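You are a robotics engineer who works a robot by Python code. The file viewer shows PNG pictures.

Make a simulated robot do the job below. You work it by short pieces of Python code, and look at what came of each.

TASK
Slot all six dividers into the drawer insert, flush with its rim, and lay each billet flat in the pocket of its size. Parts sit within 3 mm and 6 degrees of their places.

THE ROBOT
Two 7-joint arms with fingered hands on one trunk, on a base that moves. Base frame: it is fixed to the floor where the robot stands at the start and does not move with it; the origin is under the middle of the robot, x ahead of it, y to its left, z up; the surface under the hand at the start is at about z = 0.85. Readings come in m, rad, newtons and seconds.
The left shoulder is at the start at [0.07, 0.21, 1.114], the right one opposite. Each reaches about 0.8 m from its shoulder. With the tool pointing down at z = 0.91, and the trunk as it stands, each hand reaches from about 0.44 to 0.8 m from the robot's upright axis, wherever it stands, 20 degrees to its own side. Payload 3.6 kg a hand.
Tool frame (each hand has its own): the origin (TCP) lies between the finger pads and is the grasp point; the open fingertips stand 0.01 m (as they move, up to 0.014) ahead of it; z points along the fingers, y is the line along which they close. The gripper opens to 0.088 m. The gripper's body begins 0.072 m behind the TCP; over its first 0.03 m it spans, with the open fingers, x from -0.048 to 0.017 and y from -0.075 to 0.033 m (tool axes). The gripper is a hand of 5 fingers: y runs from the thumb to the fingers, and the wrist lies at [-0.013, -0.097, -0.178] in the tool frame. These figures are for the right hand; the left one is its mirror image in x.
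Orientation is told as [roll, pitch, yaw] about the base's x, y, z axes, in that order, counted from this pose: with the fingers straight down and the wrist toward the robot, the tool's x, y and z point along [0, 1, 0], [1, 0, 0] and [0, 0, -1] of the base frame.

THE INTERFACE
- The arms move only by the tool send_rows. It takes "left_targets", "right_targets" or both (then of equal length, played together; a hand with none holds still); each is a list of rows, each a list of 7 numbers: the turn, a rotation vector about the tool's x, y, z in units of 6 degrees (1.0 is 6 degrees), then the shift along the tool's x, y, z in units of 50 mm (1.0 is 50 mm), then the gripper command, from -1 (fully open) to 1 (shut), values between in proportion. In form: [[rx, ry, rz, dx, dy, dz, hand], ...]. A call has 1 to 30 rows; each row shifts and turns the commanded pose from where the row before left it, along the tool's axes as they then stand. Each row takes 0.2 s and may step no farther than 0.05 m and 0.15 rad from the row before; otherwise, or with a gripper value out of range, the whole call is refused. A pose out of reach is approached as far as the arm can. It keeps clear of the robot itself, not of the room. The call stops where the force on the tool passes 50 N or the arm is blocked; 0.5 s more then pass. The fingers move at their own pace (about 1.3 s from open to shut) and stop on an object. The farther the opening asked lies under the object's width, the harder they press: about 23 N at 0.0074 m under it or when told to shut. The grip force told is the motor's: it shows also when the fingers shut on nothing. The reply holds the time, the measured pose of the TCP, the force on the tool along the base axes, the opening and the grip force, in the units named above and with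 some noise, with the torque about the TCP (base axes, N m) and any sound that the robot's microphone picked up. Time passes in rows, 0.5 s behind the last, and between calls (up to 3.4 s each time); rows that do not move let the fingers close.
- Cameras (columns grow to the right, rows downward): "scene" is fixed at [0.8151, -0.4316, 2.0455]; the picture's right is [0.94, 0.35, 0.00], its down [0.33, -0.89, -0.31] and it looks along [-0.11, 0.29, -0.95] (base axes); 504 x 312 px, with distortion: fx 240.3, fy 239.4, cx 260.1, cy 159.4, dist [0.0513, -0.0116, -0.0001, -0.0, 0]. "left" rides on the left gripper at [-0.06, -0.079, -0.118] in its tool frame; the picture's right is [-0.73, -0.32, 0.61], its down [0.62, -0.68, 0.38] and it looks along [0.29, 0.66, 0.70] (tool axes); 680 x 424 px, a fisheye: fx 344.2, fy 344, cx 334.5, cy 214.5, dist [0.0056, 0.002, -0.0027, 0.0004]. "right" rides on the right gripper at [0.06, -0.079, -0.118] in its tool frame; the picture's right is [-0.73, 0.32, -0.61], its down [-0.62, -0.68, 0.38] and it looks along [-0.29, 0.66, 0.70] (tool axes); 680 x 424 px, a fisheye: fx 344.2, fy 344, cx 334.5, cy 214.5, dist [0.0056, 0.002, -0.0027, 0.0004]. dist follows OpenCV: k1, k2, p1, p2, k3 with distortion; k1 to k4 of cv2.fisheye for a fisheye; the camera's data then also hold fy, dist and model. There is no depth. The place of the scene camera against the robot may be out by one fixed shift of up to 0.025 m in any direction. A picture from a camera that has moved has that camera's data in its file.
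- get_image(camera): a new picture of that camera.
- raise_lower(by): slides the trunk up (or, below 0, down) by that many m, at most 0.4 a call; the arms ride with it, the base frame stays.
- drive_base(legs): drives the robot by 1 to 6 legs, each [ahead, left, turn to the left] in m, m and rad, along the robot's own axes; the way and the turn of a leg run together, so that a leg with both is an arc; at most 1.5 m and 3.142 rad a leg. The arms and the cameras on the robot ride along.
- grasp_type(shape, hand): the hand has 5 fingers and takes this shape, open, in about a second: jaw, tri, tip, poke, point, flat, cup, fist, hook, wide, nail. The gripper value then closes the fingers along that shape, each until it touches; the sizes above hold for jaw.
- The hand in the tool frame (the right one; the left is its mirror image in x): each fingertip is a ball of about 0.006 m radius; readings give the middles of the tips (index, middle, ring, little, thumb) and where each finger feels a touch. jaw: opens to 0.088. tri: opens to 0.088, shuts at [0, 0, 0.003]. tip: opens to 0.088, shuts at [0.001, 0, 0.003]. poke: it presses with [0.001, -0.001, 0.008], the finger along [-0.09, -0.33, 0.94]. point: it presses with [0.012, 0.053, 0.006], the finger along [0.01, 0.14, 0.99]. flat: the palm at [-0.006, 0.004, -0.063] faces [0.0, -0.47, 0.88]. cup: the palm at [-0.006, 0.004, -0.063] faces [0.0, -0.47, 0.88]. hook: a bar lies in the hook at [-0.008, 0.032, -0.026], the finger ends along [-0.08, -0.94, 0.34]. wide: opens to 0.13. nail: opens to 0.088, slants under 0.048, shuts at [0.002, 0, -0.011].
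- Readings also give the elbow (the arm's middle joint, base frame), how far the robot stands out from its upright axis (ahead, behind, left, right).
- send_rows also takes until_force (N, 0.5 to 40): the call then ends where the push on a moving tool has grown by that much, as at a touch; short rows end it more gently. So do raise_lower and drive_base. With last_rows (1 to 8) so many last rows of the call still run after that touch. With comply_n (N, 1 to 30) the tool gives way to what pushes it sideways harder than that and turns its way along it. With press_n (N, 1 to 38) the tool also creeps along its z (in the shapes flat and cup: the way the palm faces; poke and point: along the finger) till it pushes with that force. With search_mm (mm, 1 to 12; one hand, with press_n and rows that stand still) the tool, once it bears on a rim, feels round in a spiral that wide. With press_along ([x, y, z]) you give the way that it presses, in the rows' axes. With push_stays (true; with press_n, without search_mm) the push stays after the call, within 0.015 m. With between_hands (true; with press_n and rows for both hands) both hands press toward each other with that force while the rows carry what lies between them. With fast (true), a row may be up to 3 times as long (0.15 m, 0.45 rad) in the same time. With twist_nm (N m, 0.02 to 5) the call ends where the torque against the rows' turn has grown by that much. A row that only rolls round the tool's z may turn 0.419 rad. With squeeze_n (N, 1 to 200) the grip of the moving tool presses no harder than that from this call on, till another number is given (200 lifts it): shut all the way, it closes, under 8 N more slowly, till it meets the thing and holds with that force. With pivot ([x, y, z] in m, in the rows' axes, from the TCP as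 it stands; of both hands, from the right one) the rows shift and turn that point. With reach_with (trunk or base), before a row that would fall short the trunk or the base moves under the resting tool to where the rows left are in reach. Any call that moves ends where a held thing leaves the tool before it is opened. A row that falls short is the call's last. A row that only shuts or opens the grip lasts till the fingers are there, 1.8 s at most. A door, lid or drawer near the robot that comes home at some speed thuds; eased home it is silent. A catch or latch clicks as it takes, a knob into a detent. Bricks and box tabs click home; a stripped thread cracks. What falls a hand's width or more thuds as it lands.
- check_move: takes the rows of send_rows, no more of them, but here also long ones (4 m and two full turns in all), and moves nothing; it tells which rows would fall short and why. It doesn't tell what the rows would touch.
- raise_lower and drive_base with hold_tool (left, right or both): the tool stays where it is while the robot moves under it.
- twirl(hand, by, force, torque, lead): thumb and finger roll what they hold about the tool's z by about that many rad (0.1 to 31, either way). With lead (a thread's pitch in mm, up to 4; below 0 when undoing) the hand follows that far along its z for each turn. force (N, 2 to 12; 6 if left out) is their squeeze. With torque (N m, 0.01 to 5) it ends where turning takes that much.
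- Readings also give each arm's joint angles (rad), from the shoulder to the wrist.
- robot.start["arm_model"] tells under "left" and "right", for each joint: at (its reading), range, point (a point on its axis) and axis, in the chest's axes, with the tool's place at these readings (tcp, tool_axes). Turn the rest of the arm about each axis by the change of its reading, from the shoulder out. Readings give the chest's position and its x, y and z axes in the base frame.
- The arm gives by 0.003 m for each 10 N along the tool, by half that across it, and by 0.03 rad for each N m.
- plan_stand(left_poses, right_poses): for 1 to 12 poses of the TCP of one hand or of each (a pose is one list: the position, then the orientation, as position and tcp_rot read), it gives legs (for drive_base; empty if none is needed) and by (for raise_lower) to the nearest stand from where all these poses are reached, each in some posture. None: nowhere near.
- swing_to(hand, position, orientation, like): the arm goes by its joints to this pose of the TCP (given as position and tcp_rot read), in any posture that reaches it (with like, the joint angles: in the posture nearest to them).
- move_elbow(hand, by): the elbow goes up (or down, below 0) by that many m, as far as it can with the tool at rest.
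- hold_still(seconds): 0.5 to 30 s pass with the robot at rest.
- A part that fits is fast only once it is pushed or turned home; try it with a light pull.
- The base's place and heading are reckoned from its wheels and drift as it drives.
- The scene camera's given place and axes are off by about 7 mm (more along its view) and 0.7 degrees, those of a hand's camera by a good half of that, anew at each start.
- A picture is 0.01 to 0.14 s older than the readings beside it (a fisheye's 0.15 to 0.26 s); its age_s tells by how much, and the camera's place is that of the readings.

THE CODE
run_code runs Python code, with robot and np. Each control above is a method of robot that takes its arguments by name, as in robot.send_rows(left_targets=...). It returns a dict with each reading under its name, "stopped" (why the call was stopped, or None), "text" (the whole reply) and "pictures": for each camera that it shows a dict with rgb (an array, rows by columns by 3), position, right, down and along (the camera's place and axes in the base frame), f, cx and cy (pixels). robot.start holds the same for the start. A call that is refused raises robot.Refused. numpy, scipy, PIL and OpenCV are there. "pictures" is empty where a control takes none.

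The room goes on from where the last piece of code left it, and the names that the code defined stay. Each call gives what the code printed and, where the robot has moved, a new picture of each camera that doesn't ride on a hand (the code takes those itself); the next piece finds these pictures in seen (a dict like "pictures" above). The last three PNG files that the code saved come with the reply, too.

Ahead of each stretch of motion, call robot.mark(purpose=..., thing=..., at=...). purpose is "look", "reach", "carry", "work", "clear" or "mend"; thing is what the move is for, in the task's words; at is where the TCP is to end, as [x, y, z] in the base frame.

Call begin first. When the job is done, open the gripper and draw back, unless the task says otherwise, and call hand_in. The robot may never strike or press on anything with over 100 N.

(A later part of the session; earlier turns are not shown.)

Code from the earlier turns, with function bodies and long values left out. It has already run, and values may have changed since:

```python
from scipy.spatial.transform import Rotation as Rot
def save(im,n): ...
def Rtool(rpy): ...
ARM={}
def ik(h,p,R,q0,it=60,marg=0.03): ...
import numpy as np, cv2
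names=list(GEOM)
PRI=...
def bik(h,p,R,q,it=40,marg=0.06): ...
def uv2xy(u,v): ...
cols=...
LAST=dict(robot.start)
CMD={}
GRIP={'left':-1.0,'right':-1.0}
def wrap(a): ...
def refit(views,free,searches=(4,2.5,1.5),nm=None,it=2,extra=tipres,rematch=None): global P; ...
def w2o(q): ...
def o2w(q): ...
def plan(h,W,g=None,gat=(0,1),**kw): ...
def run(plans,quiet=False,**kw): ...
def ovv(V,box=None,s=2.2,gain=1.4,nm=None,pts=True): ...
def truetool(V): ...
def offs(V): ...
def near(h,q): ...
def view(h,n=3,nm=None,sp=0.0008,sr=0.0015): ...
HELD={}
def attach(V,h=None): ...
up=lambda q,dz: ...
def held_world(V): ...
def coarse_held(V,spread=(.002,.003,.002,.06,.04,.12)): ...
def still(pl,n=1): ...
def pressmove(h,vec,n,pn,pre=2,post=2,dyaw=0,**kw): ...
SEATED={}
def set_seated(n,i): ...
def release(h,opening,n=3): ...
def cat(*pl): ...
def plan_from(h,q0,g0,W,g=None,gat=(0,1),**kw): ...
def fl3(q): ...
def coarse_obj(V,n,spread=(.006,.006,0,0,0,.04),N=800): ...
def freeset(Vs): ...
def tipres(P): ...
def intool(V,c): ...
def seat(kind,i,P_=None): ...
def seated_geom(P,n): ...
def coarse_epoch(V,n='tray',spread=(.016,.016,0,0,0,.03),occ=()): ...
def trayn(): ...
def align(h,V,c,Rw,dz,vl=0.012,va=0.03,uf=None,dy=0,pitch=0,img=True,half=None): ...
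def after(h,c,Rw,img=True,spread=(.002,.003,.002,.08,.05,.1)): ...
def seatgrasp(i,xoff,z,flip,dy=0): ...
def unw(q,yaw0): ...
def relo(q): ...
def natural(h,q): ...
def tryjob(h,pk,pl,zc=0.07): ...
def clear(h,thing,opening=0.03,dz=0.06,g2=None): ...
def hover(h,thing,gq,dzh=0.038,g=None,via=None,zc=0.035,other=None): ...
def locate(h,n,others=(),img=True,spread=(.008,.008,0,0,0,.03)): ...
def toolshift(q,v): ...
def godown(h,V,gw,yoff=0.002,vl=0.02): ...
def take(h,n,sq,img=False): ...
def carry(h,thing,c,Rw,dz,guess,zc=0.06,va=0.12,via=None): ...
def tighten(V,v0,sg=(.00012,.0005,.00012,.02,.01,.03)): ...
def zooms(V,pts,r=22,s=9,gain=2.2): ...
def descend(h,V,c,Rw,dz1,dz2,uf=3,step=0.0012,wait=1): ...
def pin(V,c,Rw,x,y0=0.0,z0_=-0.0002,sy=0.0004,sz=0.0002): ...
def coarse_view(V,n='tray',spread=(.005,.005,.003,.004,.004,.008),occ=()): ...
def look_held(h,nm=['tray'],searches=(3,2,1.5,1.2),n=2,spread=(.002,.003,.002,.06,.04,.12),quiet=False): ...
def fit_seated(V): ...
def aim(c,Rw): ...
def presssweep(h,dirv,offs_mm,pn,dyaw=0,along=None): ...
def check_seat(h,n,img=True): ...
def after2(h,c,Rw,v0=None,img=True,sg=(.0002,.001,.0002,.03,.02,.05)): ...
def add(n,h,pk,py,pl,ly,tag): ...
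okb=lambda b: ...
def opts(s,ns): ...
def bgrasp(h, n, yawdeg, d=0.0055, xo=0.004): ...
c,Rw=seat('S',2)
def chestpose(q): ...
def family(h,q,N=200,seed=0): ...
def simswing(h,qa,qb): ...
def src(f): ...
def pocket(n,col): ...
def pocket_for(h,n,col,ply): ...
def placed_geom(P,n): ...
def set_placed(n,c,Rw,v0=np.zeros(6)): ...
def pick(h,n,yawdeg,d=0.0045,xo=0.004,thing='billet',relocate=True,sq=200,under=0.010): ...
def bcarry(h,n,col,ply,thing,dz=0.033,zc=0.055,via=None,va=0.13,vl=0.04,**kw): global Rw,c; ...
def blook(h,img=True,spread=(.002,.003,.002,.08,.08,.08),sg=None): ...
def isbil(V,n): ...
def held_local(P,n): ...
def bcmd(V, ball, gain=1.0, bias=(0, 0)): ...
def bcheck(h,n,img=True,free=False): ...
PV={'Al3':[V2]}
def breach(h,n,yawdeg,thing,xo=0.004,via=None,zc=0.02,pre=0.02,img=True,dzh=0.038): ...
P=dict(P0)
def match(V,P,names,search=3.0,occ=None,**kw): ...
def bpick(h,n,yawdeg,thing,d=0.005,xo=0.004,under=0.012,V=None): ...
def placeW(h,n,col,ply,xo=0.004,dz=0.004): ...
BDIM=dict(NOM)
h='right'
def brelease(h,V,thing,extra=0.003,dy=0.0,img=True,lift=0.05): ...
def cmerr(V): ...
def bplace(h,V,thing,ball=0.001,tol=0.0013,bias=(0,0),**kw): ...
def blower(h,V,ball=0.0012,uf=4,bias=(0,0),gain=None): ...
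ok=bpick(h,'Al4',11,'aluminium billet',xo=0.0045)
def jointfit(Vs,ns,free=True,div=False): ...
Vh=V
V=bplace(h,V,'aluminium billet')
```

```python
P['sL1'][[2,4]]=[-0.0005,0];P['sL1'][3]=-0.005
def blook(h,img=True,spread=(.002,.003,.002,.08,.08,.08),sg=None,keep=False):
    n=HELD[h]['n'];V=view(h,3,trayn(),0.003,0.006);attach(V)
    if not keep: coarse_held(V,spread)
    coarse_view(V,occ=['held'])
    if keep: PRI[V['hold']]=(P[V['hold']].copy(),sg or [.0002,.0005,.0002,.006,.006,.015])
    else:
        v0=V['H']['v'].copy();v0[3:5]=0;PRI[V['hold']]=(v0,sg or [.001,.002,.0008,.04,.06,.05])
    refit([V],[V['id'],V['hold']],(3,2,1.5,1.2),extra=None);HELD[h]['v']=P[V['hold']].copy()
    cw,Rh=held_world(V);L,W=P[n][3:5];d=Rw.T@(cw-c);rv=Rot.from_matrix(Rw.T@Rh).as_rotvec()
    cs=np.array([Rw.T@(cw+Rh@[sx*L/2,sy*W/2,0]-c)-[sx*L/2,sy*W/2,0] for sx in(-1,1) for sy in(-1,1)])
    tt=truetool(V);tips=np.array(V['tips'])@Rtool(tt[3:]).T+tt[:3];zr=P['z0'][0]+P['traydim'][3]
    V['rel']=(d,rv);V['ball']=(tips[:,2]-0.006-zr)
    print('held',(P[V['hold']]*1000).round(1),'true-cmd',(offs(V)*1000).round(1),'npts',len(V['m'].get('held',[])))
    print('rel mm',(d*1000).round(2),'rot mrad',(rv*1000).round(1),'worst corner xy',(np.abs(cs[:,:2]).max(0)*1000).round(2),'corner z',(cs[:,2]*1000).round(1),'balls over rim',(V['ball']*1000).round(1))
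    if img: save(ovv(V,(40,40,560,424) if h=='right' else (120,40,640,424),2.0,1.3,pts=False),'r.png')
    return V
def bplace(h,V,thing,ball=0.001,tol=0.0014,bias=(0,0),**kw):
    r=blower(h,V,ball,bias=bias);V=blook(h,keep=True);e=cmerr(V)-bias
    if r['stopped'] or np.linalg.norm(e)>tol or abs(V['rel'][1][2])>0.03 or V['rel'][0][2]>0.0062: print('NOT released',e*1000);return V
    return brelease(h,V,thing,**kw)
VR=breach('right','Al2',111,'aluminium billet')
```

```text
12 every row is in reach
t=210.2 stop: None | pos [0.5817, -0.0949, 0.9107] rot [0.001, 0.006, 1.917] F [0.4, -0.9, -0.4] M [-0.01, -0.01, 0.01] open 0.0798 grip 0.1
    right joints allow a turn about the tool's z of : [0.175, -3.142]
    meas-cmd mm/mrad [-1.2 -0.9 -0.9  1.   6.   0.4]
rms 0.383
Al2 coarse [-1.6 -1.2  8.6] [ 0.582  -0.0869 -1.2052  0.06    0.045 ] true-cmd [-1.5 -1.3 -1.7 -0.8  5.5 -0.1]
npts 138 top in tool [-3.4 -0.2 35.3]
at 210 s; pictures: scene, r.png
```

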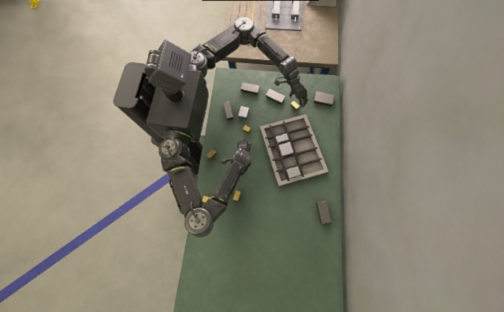

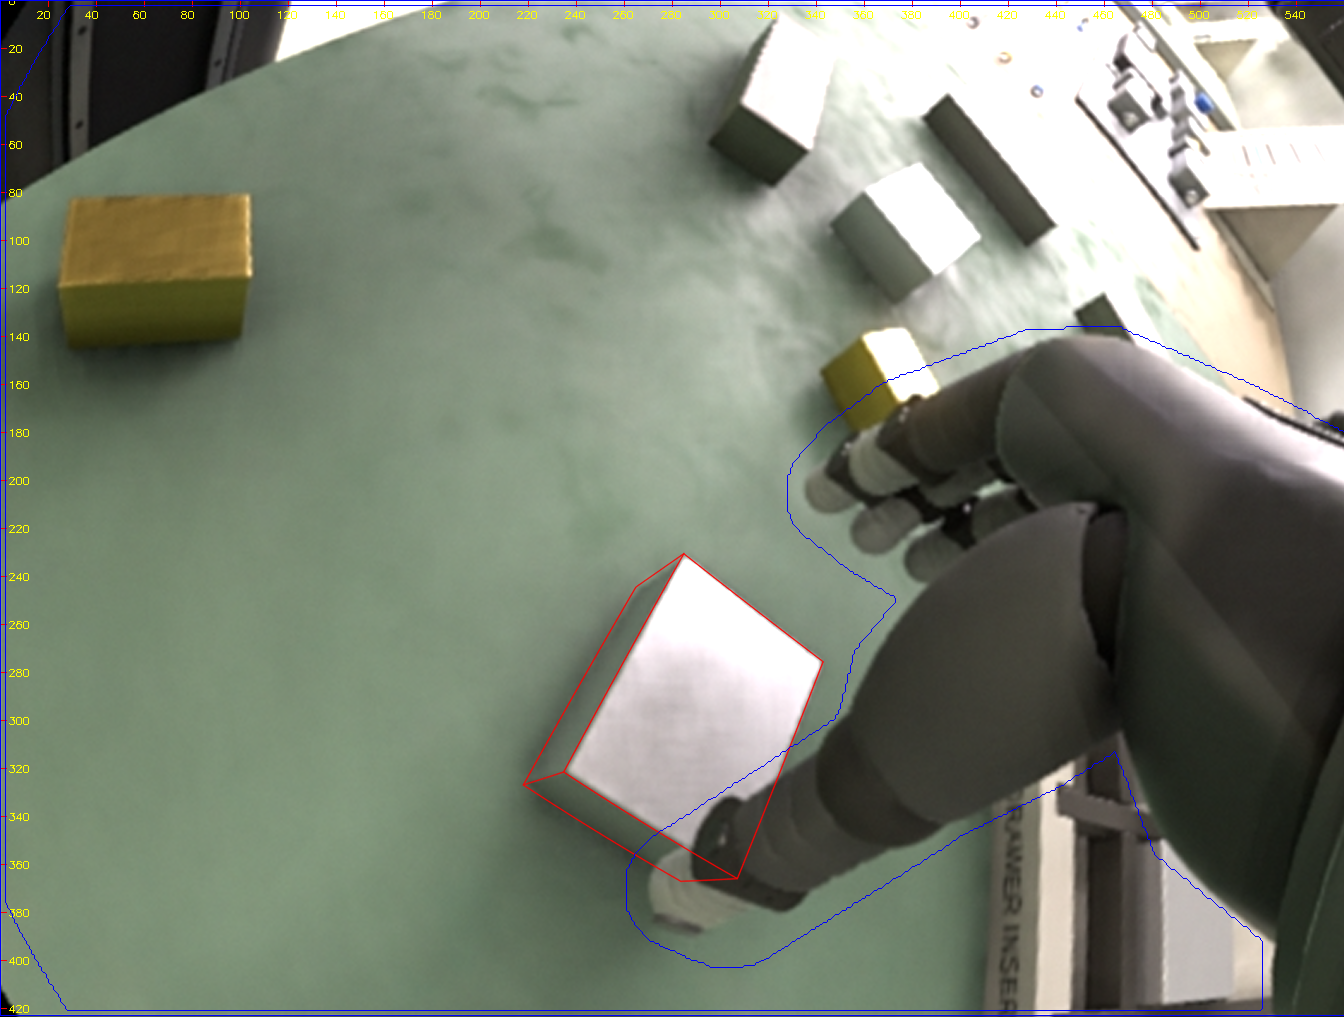

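```python
ok=bpick(h,'Al2',111,'aluminium billet',xo=0.0045);print(ok)
if ok:
    r=bcarry(h,'Al2',3,37,'aluminium billet',dz=0.035,zc=0.055)
    if r: V=blook(h)
```

```text
rms 0.366
Al2 coarse [0.3 0.6 2.9] [ 0.582  -0.0869 -1.2053  0.06    0.045 ] true-cmd [-1.5 -1.3 -1.7 -0.8  5.5 -0.1]
t=211.4 stop: None | pos [0.5816, -0.0945, 0.8737] rot [0.002, 0.001, 1.924] F [0.3, -0.5, 0.2] M [-0.01, 0.01, -0.03] open 0.0798 grip 0.1
    right joints allow a turn about the tool's z of : [0.349, -3.316]
    meas-cmd mm/mrad [-0.5  0.2 -1.1  1.2  6.5  3.4]
rms 1.267
in tool [-4.8  0.6 24.3]
t=212.9 stop: None | pos [0.5814, -0.0944, 0.8736] rot [0.002, 0.001, 1.922] F [0.4, 0.7, 0.0] M [0.0, -0.01, -0.04] open 0.051 grip 13.3
    left_mean force : [0.17, 0.09, -0.14]
    right_mean force : [0.29, 0.06, -0.13]
    right_touch : [[0.0045, 0.0309, 0.0034], [-0.0085, 0.03, 0.0038], [-0.0229, 0.0296, 0.0009], None, [0.0013, -0.0294, 0.0026]]
    right joints allow a turn about the tool's z of : [0.349, -3.316]
    meas-cmd mm/mrad [-0.7  0.3 -1.2  1.2  6.5  1.4]
rms 0.529
held [-5.1  2.  24.9  6.4 -0.6 23.9] true-cmd [-0.1 -2.6 -0.8  1.   2.7  3.6]
True
14 every row is in reach
t=216.4 stop: None | pos [0.814, -0.0405, 0.9137] rot [0.004, -0.004, 0.656] F [0.8, -0.3, -2.2] M [0.05, 0.01, 0.02] open 0.053 grip 14.8
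    right_touch : [[0.0063, 0.0305, 0.0032], [-0.0087, 0.0297, 0.0026], [-0.0241, 0.0303, -0.0006], None, [0.0003, -0.0299, 0.0015]]
    right joints allow a turn about the tool's z of : [1.92, -1.571]
    meas-cmd mm/mrad [-1.7  1.1 -0.6  1.3  0.4  1. ]
rms 0.203
held [-4.6  0.5 24.2  3.6 16.1 16.6] true-cmd [-0.4  0.  -0.9  0.  -2.   0. ] npts 137
rel mm [ 1.78 -0.39 34.11] rot mrad [-18.9   2.6   7.4] worst corner xy [1.95 0.62] corner z [34.6 33.8 34.5 33.6] balls over rim [33.4 33.4 36.1 46.3 33.4]
at 216 s; pictures: scene, r.png
```

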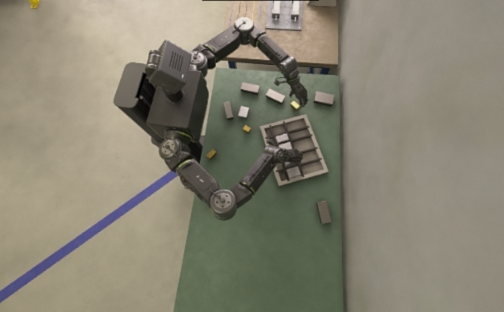

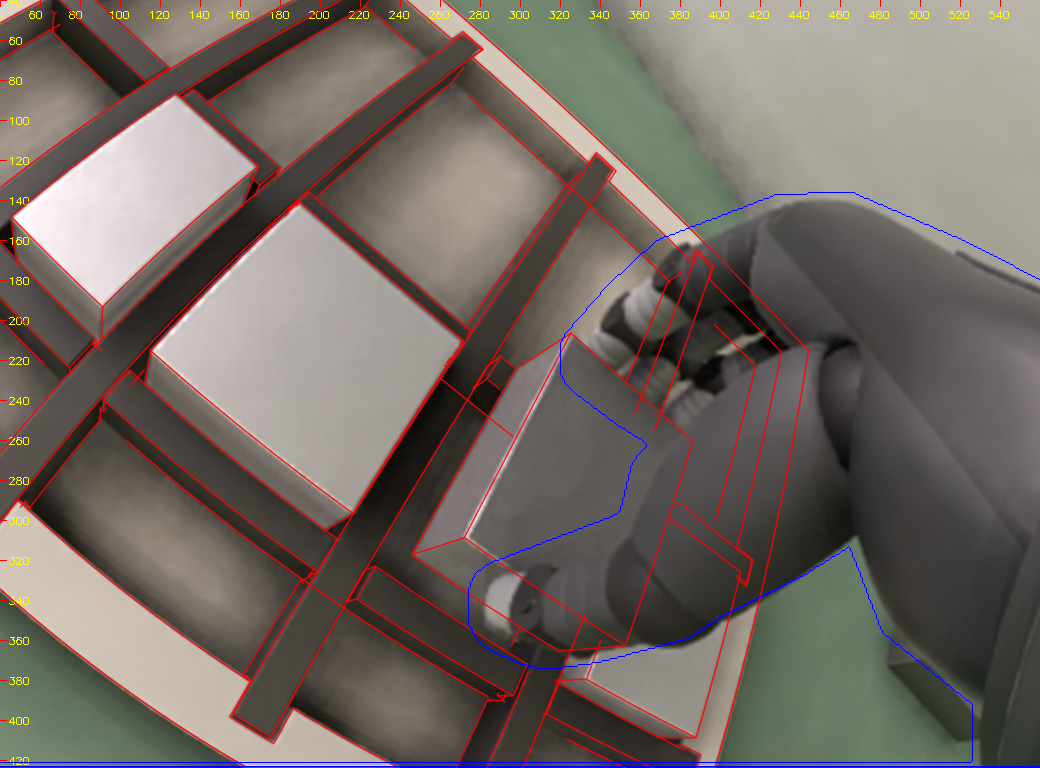

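```python
V=bplace(h,V,'aluminium billet')
```

```text
t=218.2 stop: None | pos [0.8171, -0.0401, 0.8815] rot [0.003, -0.004, 0.658] F [0.4, 0.2, -2.6] M [0.03, -0.03, 0.01] open 0.0529 grip 15.0
    right_touch : [[0.0054, 0.0295, 0.0026], [-0.0085, 0.0303, 0.0028], [-0.0231, 0.0294, -0.0001], None, [0.0002, -0.03, 0.0032]]
    right joints allow a turn about the tool's z of : [1.92, -1.745]
    meas-cmd mm/mrad [ 0.3  0.9 -0.4  0.3  0.4  8. ]
rms 0.216
held [-4.4  0.8 24.2 -1.1 14.6 21.3] true-cmd [ 0.4  0.4  0.2 -1.2 -1.5  5.2] npts 74
rel mm [-0.59 -0.31  2.93] rot mrad [-16.2   6.8   3. ] worst corner xy [0.65 0.4 ] corner z [3.5 2.8 3.1 2.4] balls over rim [ 2.2  2.2  5.4 15.2  2.2]
t=220.8 stop: None | pos [0.8155, -0.0398, 0.9315] rot [0.003, -0.004, 0.658] F [0.2, -0.1, 0.5] M [0.02, 0.0, 0.0] open 0.063 grip 0.0
    right joints allow a turn about the tool's z of : [1.92, -1.571]
    meas-cmd mm/mrad [-1.3  1.2 -0.4  0.3  0.4  8. ]
rms 0.204
rms 0.191
sAl2 [ 0.2 -0.5  0.1 -0.4  1.9 -4.2] npts 113 tips [[0.0046, 0.0379, 0.003], [-0.0089, 0.0377, 0.003], [-0.0224, 0.0374, -0.0002], [-0.0366, 0.0394, -0.0112], [0.0012, -0.0383, 0.0025]]
at 221 s; pictures: scene, r.png, l.png
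```

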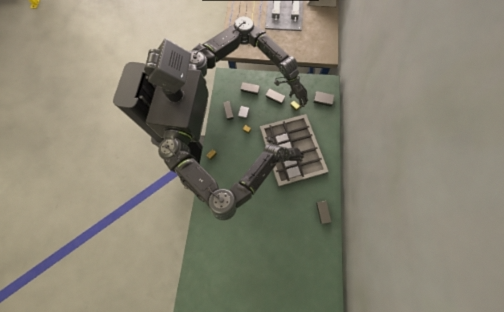

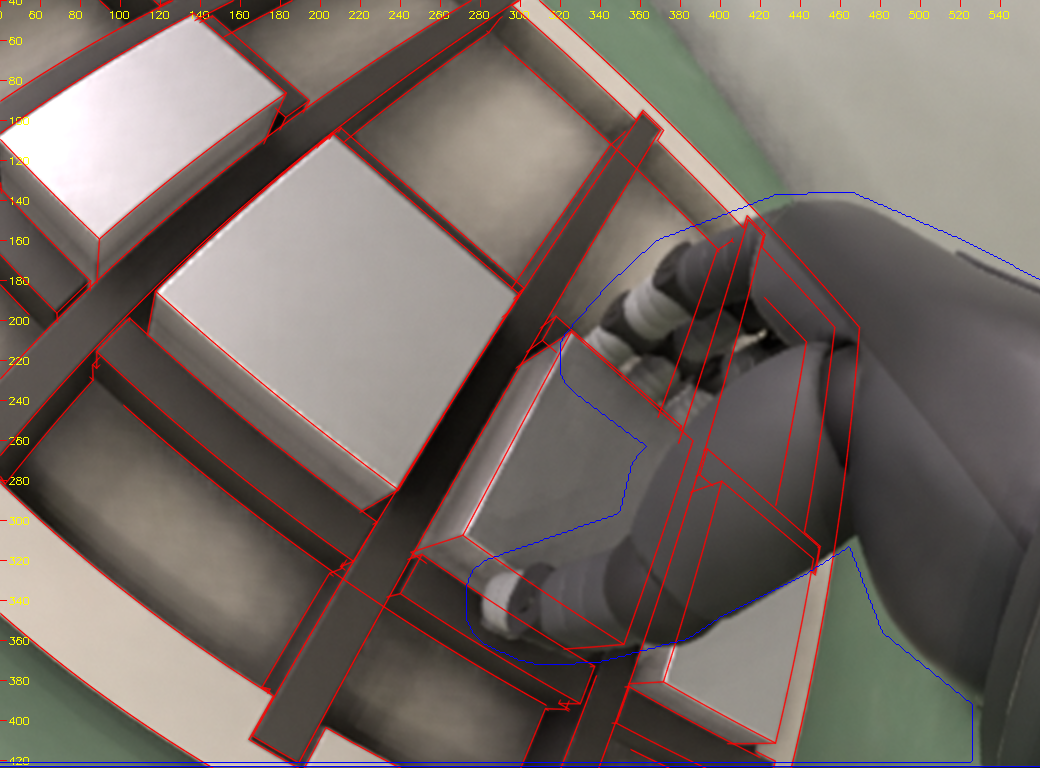

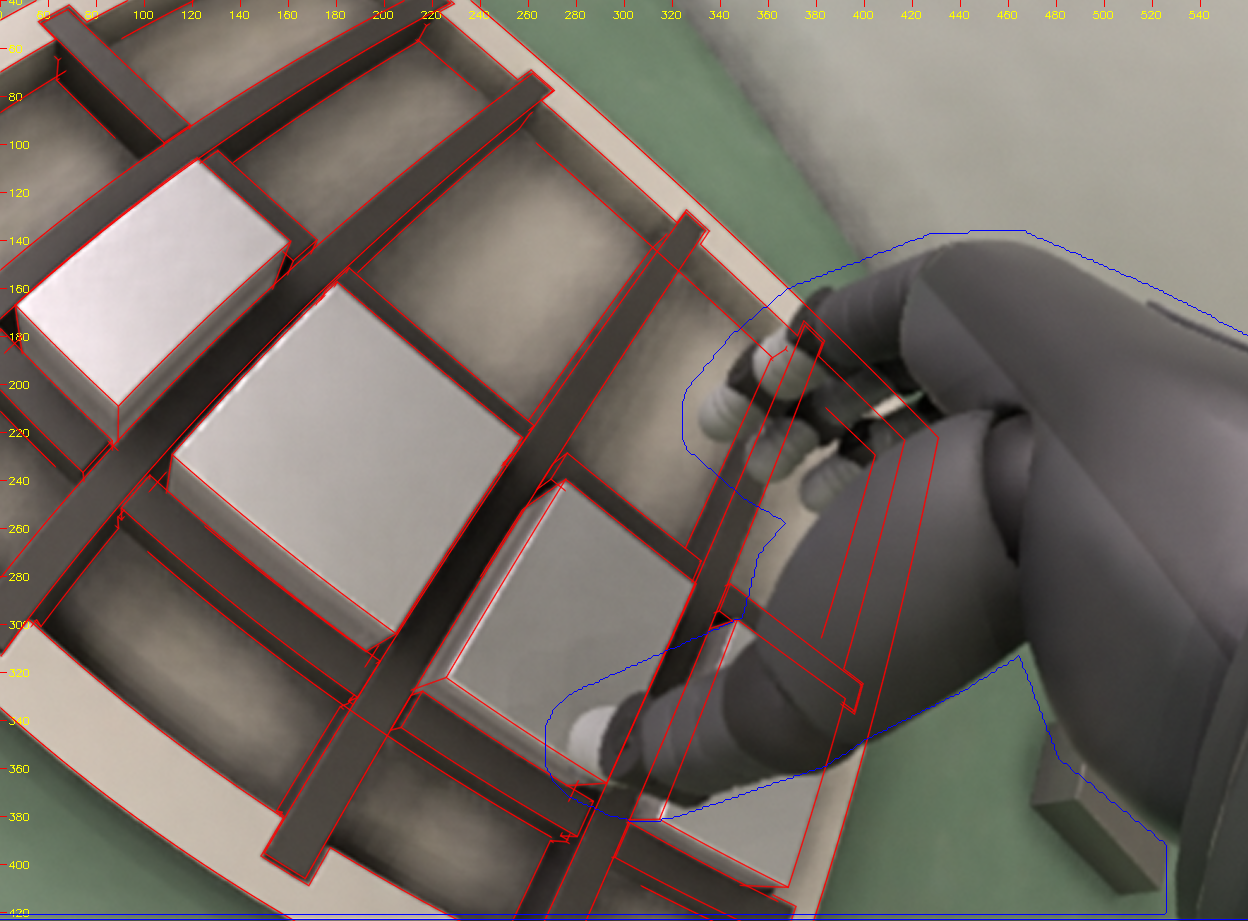

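```python
VR=breach('right','Al1',97,'aluminium billet')
```

```text
12 every row is in reach
t=223.5 stop: None | pos [0.4927, 0.1391, 0.9081] rot [-0.001, 0.008, 1.682] F [0.8, 0.8, -0.1] M [0.0, 0.0, -0.03] open 0.08 grip 0.1
    right joints allow a turn about the tool's z of : [1.396, -1.92]
    meas-cmd mm/mrad [-0.8  0.8 -3.5 -1.   8.   0.5]
rms 0.147
Al1 coarse [-2.1 -3.5  1. ] [ 0.4887  0.1409 -1.4358  0.06    0.045 ] true-cmd [-2.4 -0.3 -4.2 -1.5  5.5  2.9]
npts 87 top in tool [-3.5 -3.6 32.8]
at 223 s; pictures: scene, r.png
```

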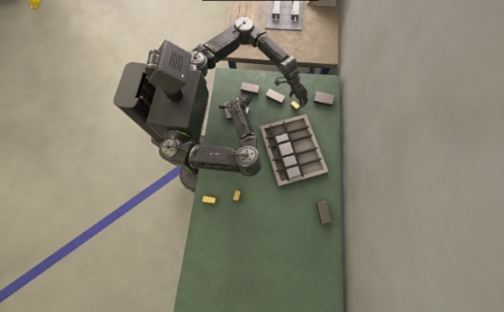

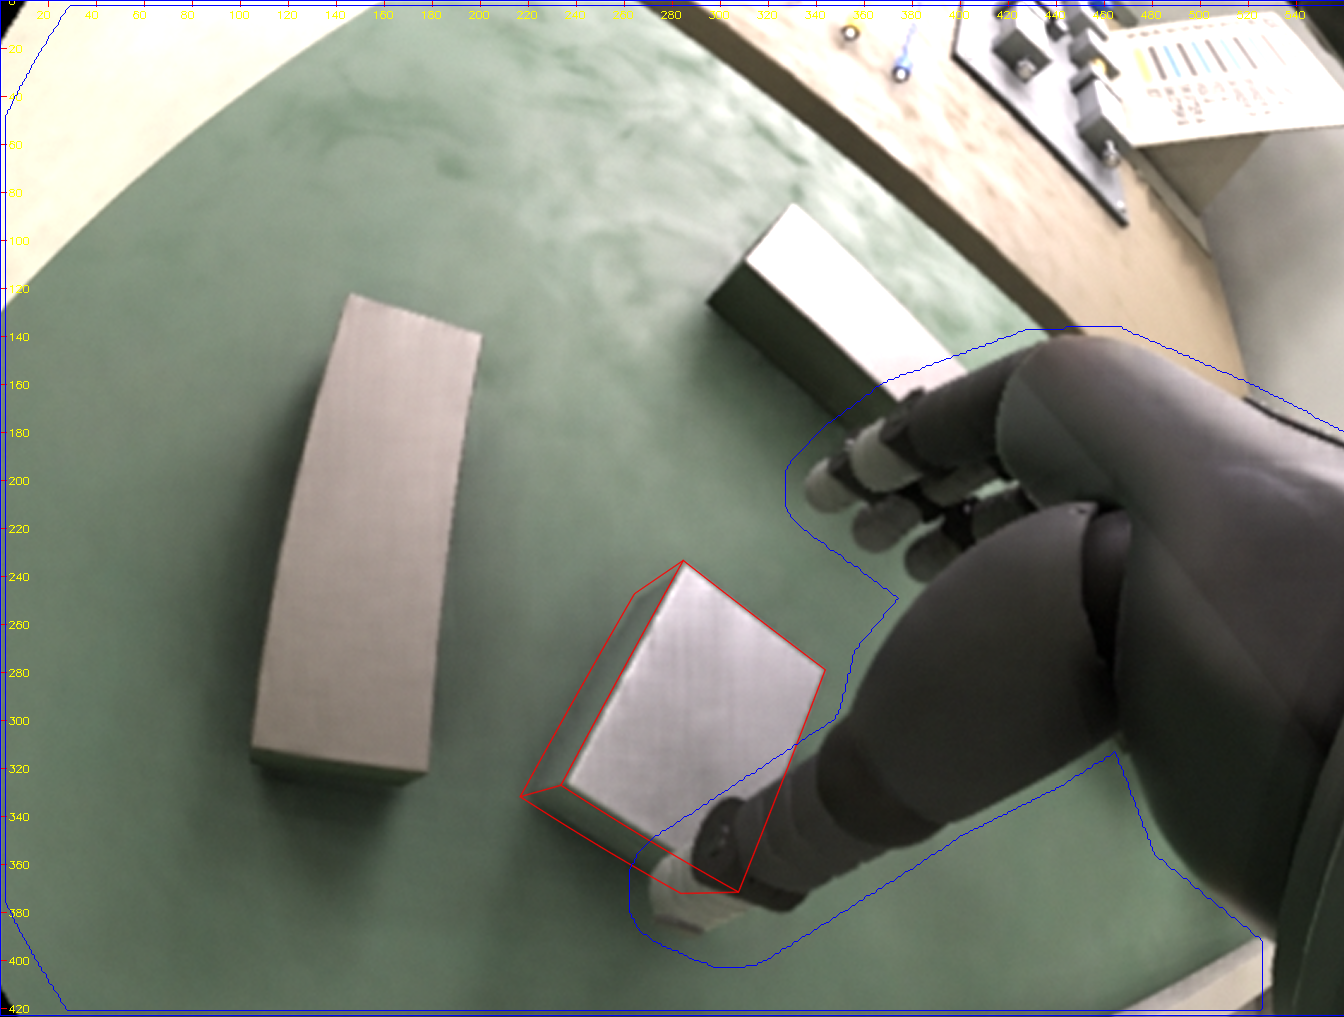

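```python
def locate(h,n,others=(),img=True,spread=(.008,.008,0,0,0,.03)):
    V=view(h,3,[n]+list(others),0.0015,0.003);V['occ']=[k for k in names if k!=n and k not in others and k[0]!='s' and k!='tray']
    p0=P[n].copy();b=coarse_obj(V,n,spread);P[n][:3]+=b[[0,1,5]]
    V['names']=[n];refit([V],[n,V['id']],(4,3,2,1.5),extra=None);print(n,'moved',((P[n]-p0)[:3]*1000).round(1),P[n],'true-cmd',(offs(V)*1000).round(1),'npts',len(V['m'][n]))
    if img: save(ovv(V,(100,100,480,424) if h=='right' else (200,100,580,424),2.4,1.5,pts=True),'r.png')
    return V
VR=locate(h,'Al1');print((intool(VR,np.r_[P['Al1'][:2],P['z0'][0]+0.025])*1000).round(1))
```

```text
rms 0.122
Al1 moved [ 0.3  0.6 -0.8] [ 0.4889  0.1414 -1.4366  0.06    0.045 ] true-cmd [-2.4 -0.2 -3.7 -1.6  5.2  2.8] npts 131
[-3.7 -3.2 32.4]
at 223 s; pictures: r.png
```

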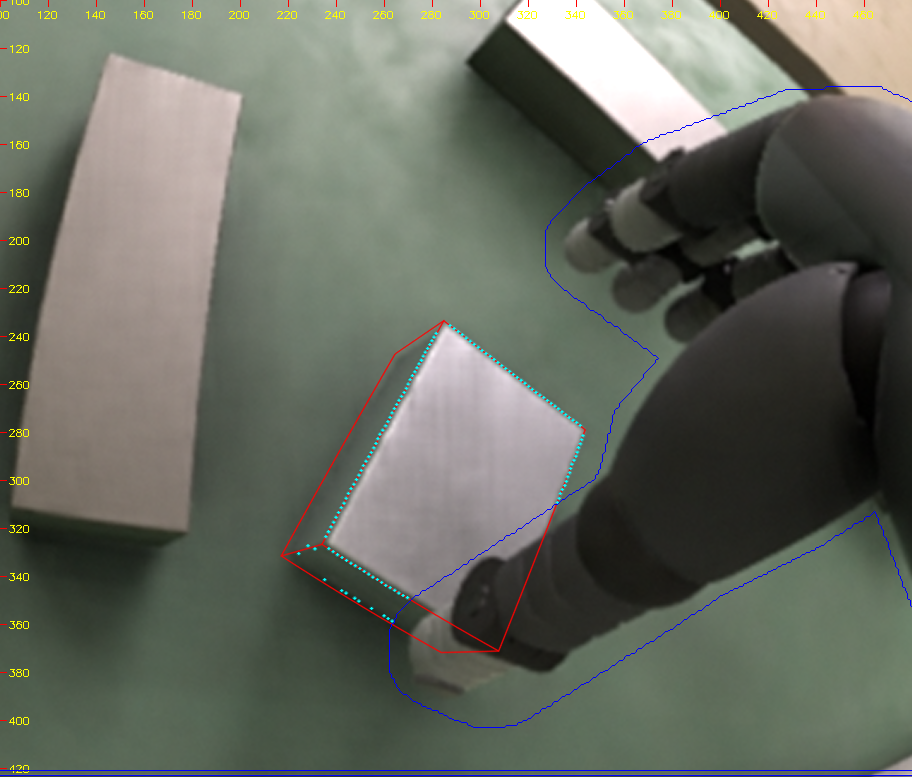

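```python
def godown(h,V,gw,yoff=0.0,vl=0.02):
    o=offs(V).copy();mc=o2w(V['meas'])[:3]-o2w(V['cmd'])[:3];o[:3]-=0.5*mc
    tg=near(h,w2o(toolshift(gw,[0,yoff,0])-o))
    return run({h:still(plan(h,[up(tg,0.02),tg],vl=vl,rnd=0.01))})
ok=bpick(h,'Al1',97,'aluminium billet',xo=0.0045,V=VR);print(ok)
if ok:
    r=bcarry(h,'Al1',0,37,'aluminium billet',dz=0.035,zc=0.055)
    if r: V=blook(h)
```

```text
t=224.7 stop: None | pos [0.4914, 0.1357, 0.8728] rot [0.001, 0.0, 1.684] F [-0.3, 0.0, -1.1] M [0.0, 0.03, 0.02] open 0.08 grip 0.0
    right joints allow a turn about the tool's z of : [1.396, -0.349]
    meas-cmd mm/mrad [-1.4  0.4 -2.2 -0.6  5.2 -2.3]
rms 0.161
in tool [-5.1  0.4 22.3]
t=226.2 stop: None | pos [0.4914, 0.1357, 0.8725] rot [0.001, 0.0, 1.684] F [-0.4, 0.6, 0.4] M [0.0, 0.04, -0.01] open 0.05 grip 12.8
    left_mean force : [0.22, 0.06, 0.09]
    right_mean force : [0.05, 0.08, 0.06]
    right_touch : [[0.006, 0.031, 0.0037], [-0.0091, 0.0301, 0.003], [-0.0228, 0.0296, 0.0005], None, [0.0001, -0.0294, 0.003]]
    right joints allow a turn about the tool's z of : [1.396, -0.349]
    meas-cmd mm/mrad [-1.4  0.4 -2.5 -0.6  5.2 -2.3]
rms 0.166
held [-4.8  0.5 22.7 15.  17.3 27. ] true-cmd [-1.3 -0.9 -2.  -0.6  5.8 -1.6]
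True
12 every row is in reach
t=229.1 stop: None | pos [0.7056, 0.1117, 0.911] rot [-0.003, 0.002, 0.661] F [-0.3, 0.1, -1.8] M [0.01, 0.01, 0.04] open 0.0529 grip 15.1
    right_touch : [[0.0059, 0.0296, 0.0035], [-0.0086, 0.0294, 0.0028], [-0.0228, 0.0303, 0.0002], None, [-0.0005, -0.0303, 0.0028]]
    right joints allow a turn about the tool's z of : [1.396, -2.094]
    meas-cmd mm/mrad [-0.8  1.  -1.3 -4.8  1.5  2.9]
rms 0.199
held [-4.5  0.1 22.6  6.3 39.3  0.8] true-cmd [-0.1  0.9 -0.8 -6.1 -0.   0. ] npts 137
rel mm [-0.11 -1.3  34.04] rot mrad [-34.9  -7.2  26.2] worst corner xy [0.7  2.11] corner z [34.6 33.  35.  33.5] balls over rim [31.7 31.9 34.2 44.7 31.2]
at 229 s; pictures: scene, r.png
```

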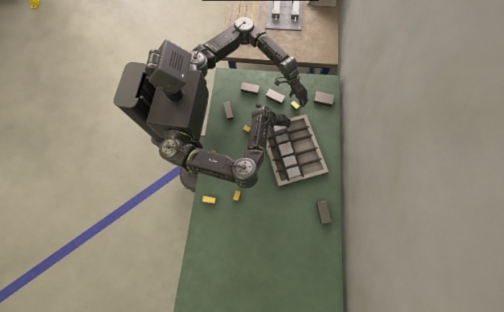

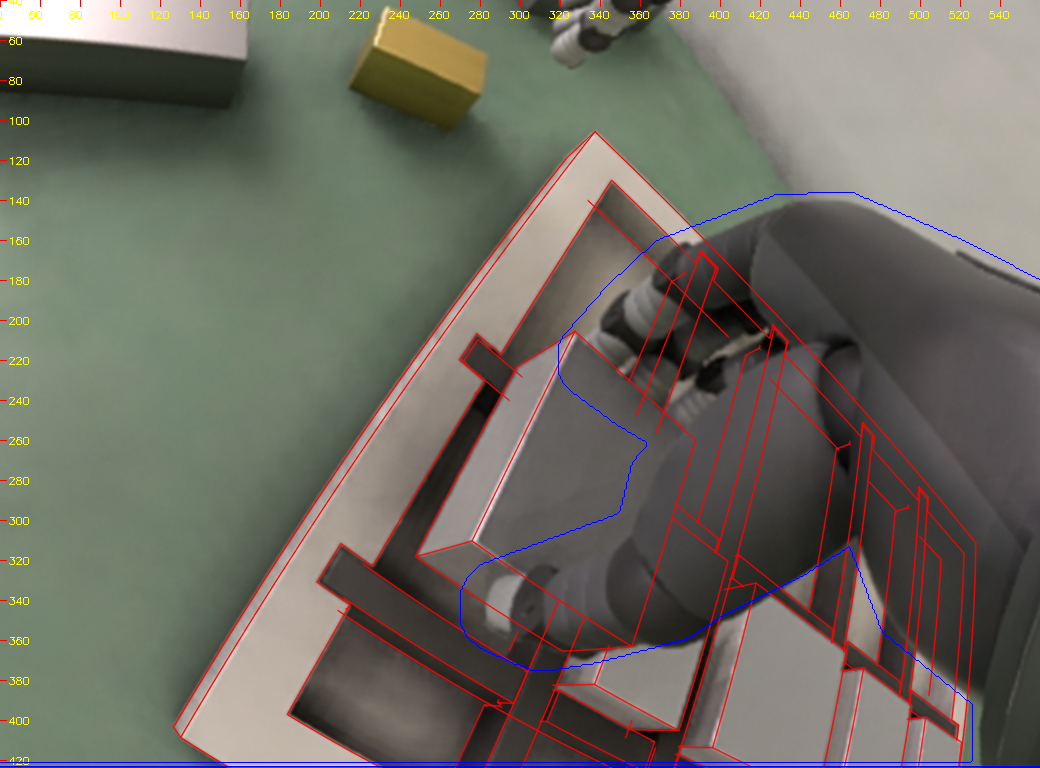

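```python
V=bplace(h,V,'aluminium billet',ball=0.0006)
```

```text
t=231.5 stop: None | pos [0.7051, 0.1113, 0.8804] rot [-0.002, 0.001, 0.645] F [1.1, -0.2, 0.4] M [0.09, -0.07, 0.01] open 0.0529 grip 15.3
    right_touch : [[0.0053, 0.0308, 0.0038], [-0.008, 0.0305, 0.0046], [-0.023, 0.0303, 0.0006], None, [-0.0001, -0.0305, 0.0028]]
    right joints allow a turn about the tool's z of : [1.396, -2.094]
    meas-cmd mm/mrad [-1.6  1.1 -1.3 -3.8  0.5  2.7]
rms 0.28
held [-4.4  0.2 22.5  5.5 39.8 -1.6] true-cmd [-0.2  0.6 -1.1 -7.7  0.2 -3.1] npts 66
rel mm [ 0.26 -0.51  3.17] rot mrad [-33.9  -6.3   9.8] worst corner xy [0.48 0.82] corner z [3.7 2.2 4.1 2.6] balls over rim [ 0.8  1.   3.3 13.9  0.3]
t=234.1 stop: None | pos [0.7047, 0.1105, 0.928] rot [-0.002, 0.003, 0.645] F [1.0, 0.5, -0.6] M [0.0, -0.01, -0.01] open 0.0639 grip 0.1
    right joints allow a turn about the tool's z of : [1.396, -2.094]
    meas-cmd mm/mrad [-2.   0.3 -3.7 -3.8  2.5  2.7]
rms 0.257
rms 0.222
sAl1 [1.2 0.2 0.2 1.  1.8 6.5] npts 121 tips [[0.005, 0.0373, 0.0032], [-0.0099, 0.0385, 0.0037], [-0.0233, 0.0372, 0.0003], [-0.0354, 0.0394, -0.0117], [-0.0004, -0.039, 0.0031]]
at 234 s; pictures: scene, r.png, l.png
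```

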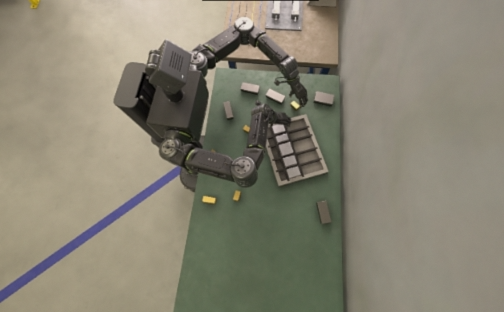

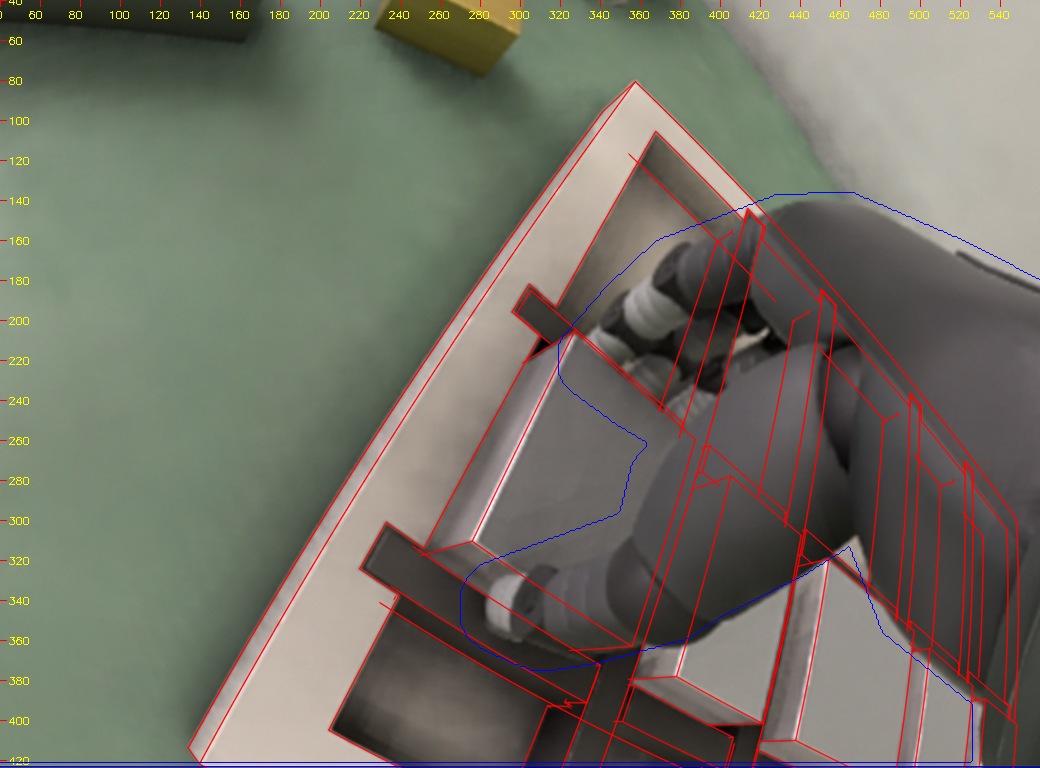

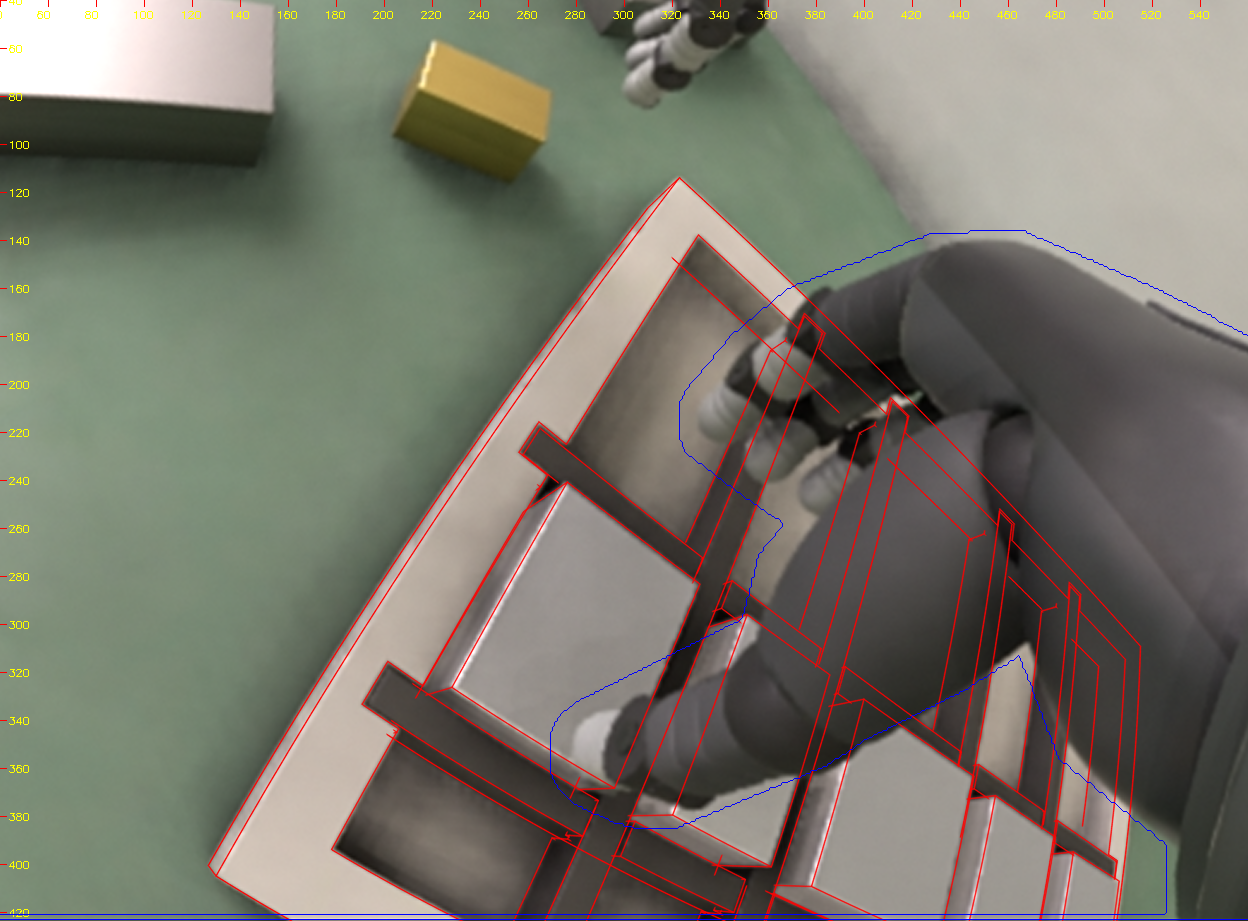

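```python
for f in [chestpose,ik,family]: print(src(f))
print([k for k in LAST if 'chest' in k or 'trunk' in k],{k:LAST[k] for k in LAST if 'chest' in k or 'trunk' in k or 'joint' in k or 'elbow' in k})
rem=['St1','St2','St3','St4','St5','Br1','Br2','Br3','Br4','Br5']
for s in [[.22,-.12,15],[.14,-.14,25],[.16,-.14,15],[.32,-.14,5]]: opts(np.array(s),rem)
def ps(h,n,py,col,ply):
    pk=natural(h,w2o(bgrasp(h,n,py)[0]));pl=natural(h,w2o(placeW(h,n,col,ply)))
    L=[[float(x) for x in np.r_[q[:5],wrap(q[5])]] for q in (pk,up(pk,0.055),pl,up(pl,0.05))]
    r=robot.plan_stand(**{h+'_poses':L});print(h,n,py,col,r['text'].split('\n')[0][:250])
ps('left','St4',-145,1,-53);ps('left','St4',35,1,-53);ps('right','Br3',-19,3,37);ps('right','Br3',161,3,37);ps('right','Br3',71,3,127);ps('right','Br4',5,4,37)
```

```text
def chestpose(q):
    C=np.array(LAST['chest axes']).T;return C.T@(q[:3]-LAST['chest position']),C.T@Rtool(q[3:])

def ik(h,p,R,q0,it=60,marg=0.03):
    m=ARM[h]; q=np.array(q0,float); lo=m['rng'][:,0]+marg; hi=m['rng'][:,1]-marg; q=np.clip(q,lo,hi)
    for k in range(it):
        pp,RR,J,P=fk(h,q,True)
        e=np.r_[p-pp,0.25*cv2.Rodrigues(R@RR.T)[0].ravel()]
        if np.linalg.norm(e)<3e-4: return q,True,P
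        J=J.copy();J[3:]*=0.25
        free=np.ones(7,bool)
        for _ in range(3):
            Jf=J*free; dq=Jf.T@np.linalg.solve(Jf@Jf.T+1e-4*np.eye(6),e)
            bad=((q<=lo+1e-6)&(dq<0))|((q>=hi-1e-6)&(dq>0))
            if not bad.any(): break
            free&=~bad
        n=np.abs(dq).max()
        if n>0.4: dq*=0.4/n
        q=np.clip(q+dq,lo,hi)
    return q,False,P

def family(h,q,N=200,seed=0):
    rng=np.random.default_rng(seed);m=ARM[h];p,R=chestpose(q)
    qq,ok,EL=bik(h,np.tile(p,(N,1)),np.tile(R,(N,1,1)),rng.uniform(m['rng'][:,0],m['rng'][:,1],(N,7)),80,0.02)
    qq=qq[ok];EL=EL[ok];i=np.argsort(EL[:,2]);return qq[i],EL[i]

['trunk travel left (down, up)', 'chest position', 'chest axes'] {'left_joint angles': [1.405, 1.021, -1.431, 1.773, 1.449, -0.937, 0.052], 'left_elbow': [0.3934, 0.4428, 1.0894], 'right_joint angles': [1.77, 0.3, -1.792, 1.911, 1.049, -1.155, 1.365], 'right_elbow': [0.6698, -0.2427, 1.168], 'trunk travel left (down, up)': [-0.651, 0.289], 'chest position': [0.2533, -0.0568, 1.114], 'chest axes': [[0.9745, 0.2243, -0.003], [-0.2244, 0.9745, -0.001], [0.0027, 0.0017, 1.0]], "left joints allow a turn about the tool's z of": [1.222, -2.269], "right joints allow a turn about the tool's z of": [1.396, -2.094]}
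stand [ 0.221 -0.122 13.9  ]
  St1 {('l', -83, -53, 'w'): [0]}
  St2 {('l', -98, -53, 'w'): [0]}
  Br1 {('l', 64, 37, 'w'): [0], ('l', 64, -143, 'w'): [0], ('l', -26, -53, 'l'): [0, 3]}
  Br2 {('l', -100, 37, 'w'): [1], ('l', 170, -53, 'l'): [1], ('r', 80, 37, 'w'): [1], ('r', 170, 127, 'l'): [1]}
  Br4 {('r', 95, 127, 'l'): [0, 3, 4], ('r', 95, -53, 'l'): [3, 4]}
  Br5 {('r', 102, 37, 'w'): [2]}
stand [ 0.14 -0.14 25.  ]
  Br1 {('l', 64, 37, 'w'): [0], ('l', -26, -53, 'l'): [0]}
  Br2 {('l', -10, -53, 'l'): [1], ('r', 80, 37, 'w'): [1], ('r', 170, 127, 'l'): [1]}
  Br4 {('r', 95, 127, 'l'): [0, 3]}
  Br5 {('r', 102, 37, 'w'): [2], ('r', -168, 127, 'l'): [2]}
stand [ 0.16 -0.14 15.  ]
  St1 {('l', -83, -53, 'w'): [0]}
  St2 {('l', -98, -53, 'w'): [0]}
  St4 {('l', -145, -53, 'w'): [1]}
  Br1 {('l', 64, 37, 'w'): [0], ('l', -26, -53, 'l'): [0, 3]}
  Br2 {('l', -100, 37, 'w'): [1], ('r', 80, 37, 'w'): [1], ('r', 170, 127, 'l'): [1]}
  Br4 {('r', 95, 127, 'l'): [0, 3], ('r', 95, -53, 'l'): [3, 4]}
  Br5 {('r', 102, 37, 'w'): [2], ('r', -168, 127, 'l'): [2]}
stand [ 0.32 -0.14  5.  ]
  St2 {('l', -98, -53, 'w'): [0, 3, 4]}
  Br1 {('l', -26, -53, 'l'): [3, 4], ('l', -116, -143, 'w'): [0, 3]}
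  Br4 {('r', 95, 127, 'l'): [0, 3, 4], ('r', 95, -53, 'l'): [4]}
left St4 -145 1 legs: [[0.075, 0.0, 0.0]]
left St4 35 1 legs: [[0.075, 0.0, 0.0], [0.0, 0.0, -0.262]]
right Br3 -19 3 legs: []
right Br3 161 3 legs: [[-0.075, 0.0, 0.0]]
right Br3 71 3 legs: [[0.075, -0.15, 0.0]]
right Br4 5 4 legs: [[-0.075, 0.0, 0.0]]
at 234 s; pictures: scene
```

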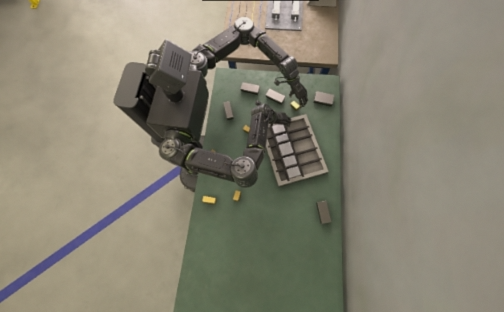

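```python
import itertools,time
def reach2(h,q,S,marg=0.09):
    # q world pose; S rows u,v,hd,dz
    X=uv2xy(S[:,0],S[:,1]).T;hd=np.radians(S[:,2]);d=q[None,:2]-X;x=d[:,0]*np.cos(hd)+d[:,1]*np.sin(hd);y=-d[:,0]*np.sin(hd)+d[:,1]*np.cos(hd);w=q[5]-hd
    if h=='left': y=-y;w=-w
    w=(w+np.radians(125))%(2*np.pi)-np.radians(125);p=np.c_[x,y,q[2]-1.114-S[:,3]];p0=np.array([0.48,-0.2,-0.22])
    J=np.tile([1.5,0.9,-1.5,1.6,1.3,-0.9,0.5],(len(S),1)) if 0 else np.tile(ARM['right']['at'],(len(S),1))
    for f in [0,0.25,0.5,0.75,1]:
        yw=0.5+(w-0.5)*f;R=np.einsum('nij,jk->nik',Rot.from_euler('z',yw[:,None]).as_matrix(),Rtool([0,0,0]))
        J,ok,EL=bik('right',p0+(p-p0)*f,R,J,30 if f in(0,1) else 8,marg)
    return ok&(EL[:,1]<-0.17)&(EL[:,2]+1.114+S[:,3]>0.97)&(w>-np.radians(75))
S=np.array([[.221,-.122,13.9,dz] for dz in (0,0.06,0.12,0.18,0.24)]+[[.15,-.14,15,dz] for dz in (0,0.06,0.12,0.18,0.24)]+[[.31,-.12,5,dz] for dz in (-0.04,0,0.06,0.12,0.18,0.24)])
def jobopts(n,S):
    out={};th=np.degrees(P[n][2])
    for h in['left','right']:
        pk={py:(lambda g:reach2(h,g,S)&reach2(h,up(g,0.055),S))(bgrasp(h,n,py)[0]) for py in [round(th+90*k) for k in range(4) if n[:2]!='St' or k%2]}
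        for py,m in pk.items():
            if not m.any(): continue
            wid=round((py-th)/90)%2==1;ab=(n[:2]=='Br')==wid
            for ly in ([37,-143] if ab else [-53,127]):
                for col in cols[n]:
                    g=placeW(h,n,col,ly);mm=m&reach2(h,g,S)&reach2(h,up(g,0.05),S)
                    if mm.any(): out[(h[0],(py+180)%360-180,ly,col)]=mm
    return out
t0=time.time()
for n in rem:
    for k_,m in jobopts(n,S).items(): print(n,str(k_).ljust(22),' '.join(''.join('X' if x else '.' for x in mm) for mm in (m[:5],m[5:10],m[10:])))
print(time.time()-t0)
```

```text
St1 ('l', -83, -53, 0)     XXXXX XXXX. ....XX
St1 ('l', -83, -53, 3)     X.... ..... ....XX
St1 ('l', -83, -53, 4)     ..... ..... ....XX
St2 ('l', 82, -53, 0)      ....X .XXX. ......
St2 ('l', -98, -53, 0)     XXXXX .XXX. XXXXXX
St2 ('l', -98, -53, 3)     X.... ..... XXXXXX
St2 ('l', -98, -53, 4)     ..... ..... XXXXXX
St4 ('l', 35, -53, 1)      ..... ..... .....X
St4 ('l', -145, -53, 1)    ..XXX XX... .....X
St5 ('r', 29, 127, 3)      ..... ..... ..X...
Br1 ('l', -26, -53, 0)     XXXXX XXXXX ....XX
Br1 ('l', -26, -53, 3)     XXXX. XXX.. XXXXXX
Br1 ('l', -26, -53, 4)     ..... ..... XXXXXX
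Br1 ('l', 64, 37, 0)       XXXXX XXXXX ......
Br1 ('l', 64, -143, 0)     XXXXX ..... .....X
Br1 ('l', -116, -143, 0)   ..... ..... .XXXXX
Br1 ('l', -116, -143, 3)   ..... ..... .XXXX.
Br2 ('l', -10, -53, 1)     ...XX .XXXX .....X
Br2 ('l', 170, -53, 1)     XXXXX ..XXX XXXXXX
Br2 ('l', -100, 37, 1)     XXXXX XXXXX ......
Br2 ('l', -100, -143, 1)   .XXX. ..... ....XX
Br2 ('r', 80, 37, 1)       XXXXX XXXXX ....XX
Br2 ('r', 170, 127, 1)     XXXXX XXXXX XXXXXX
Br3 ('l', -109, -53, 0)    XXXX. XXXX. ....XX
Br3 ('l', -109, -53, 3)    XXXX. XXX.. ....XX
Br3 ('l', -109, -53, 4)    ..... ..... ....XX
Br3 ('r', 71, -53, 3)      ..... ....X ......
Br3 ('r', 71, -53, 4)      ..... ....X ......
Br3 ('r', 71, 127, 0)      ..... ....X ......
Br3 ('r', 161, 37, 0)      ....X ..XXX .....X
Br3 ('r', 161, 37, 3)      ....X ..XXX .....X
Br3 ('r', 161, 37, 4)      ....X ..XXX .....X
Br4 ('r', 5, 37, 0)        ...XX ..XXX .....X
Br4 ('r', 5, 37, 3)        ...XX ..XXX .....X
Br4 ('r', 5, 37, 4)        ...XX ..XXX .....X
Br4 ('r', 95, -53, 3)      XXXXX XXXXX XXXXXX
Br4 ('r', 95, -53, 4)      XXXXX XXXXX XXXXXX
Br4 ('r', 95, 127, 0)      XXXXX XXXXX XXXXXX
Br4 ('r', 95, 127, 3)      XXXXX XXXX. XXXXXX
Br4 ('r', 95, 127, 4)      XXXXX ..... XXXXXX
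Br4 ('r', -175, 37, 0)     ...XX ...XX ....XX
Br4 ('r', -175, 37, 3)     ...XX ...XX ....XX
Br4 ('r', -175, 37, 4)     ...XX ...XX ....XX
Br5 ('r', 12, -53, 2)      ....X ..... ......
Br5 ('r', 12, 127, 2)      ....X ..... .....X
Br5 ('r', 102, 37, 2)      XXXXX XXXXX ...XXX
Br5 ('r', -168, -53, 2)    ....X ..... ......
Br5 ('r', -168, 127, 2)    ....X ..... .....X
18.94646406173706
at 234 s; pictures: none, as the robot has not moved
```

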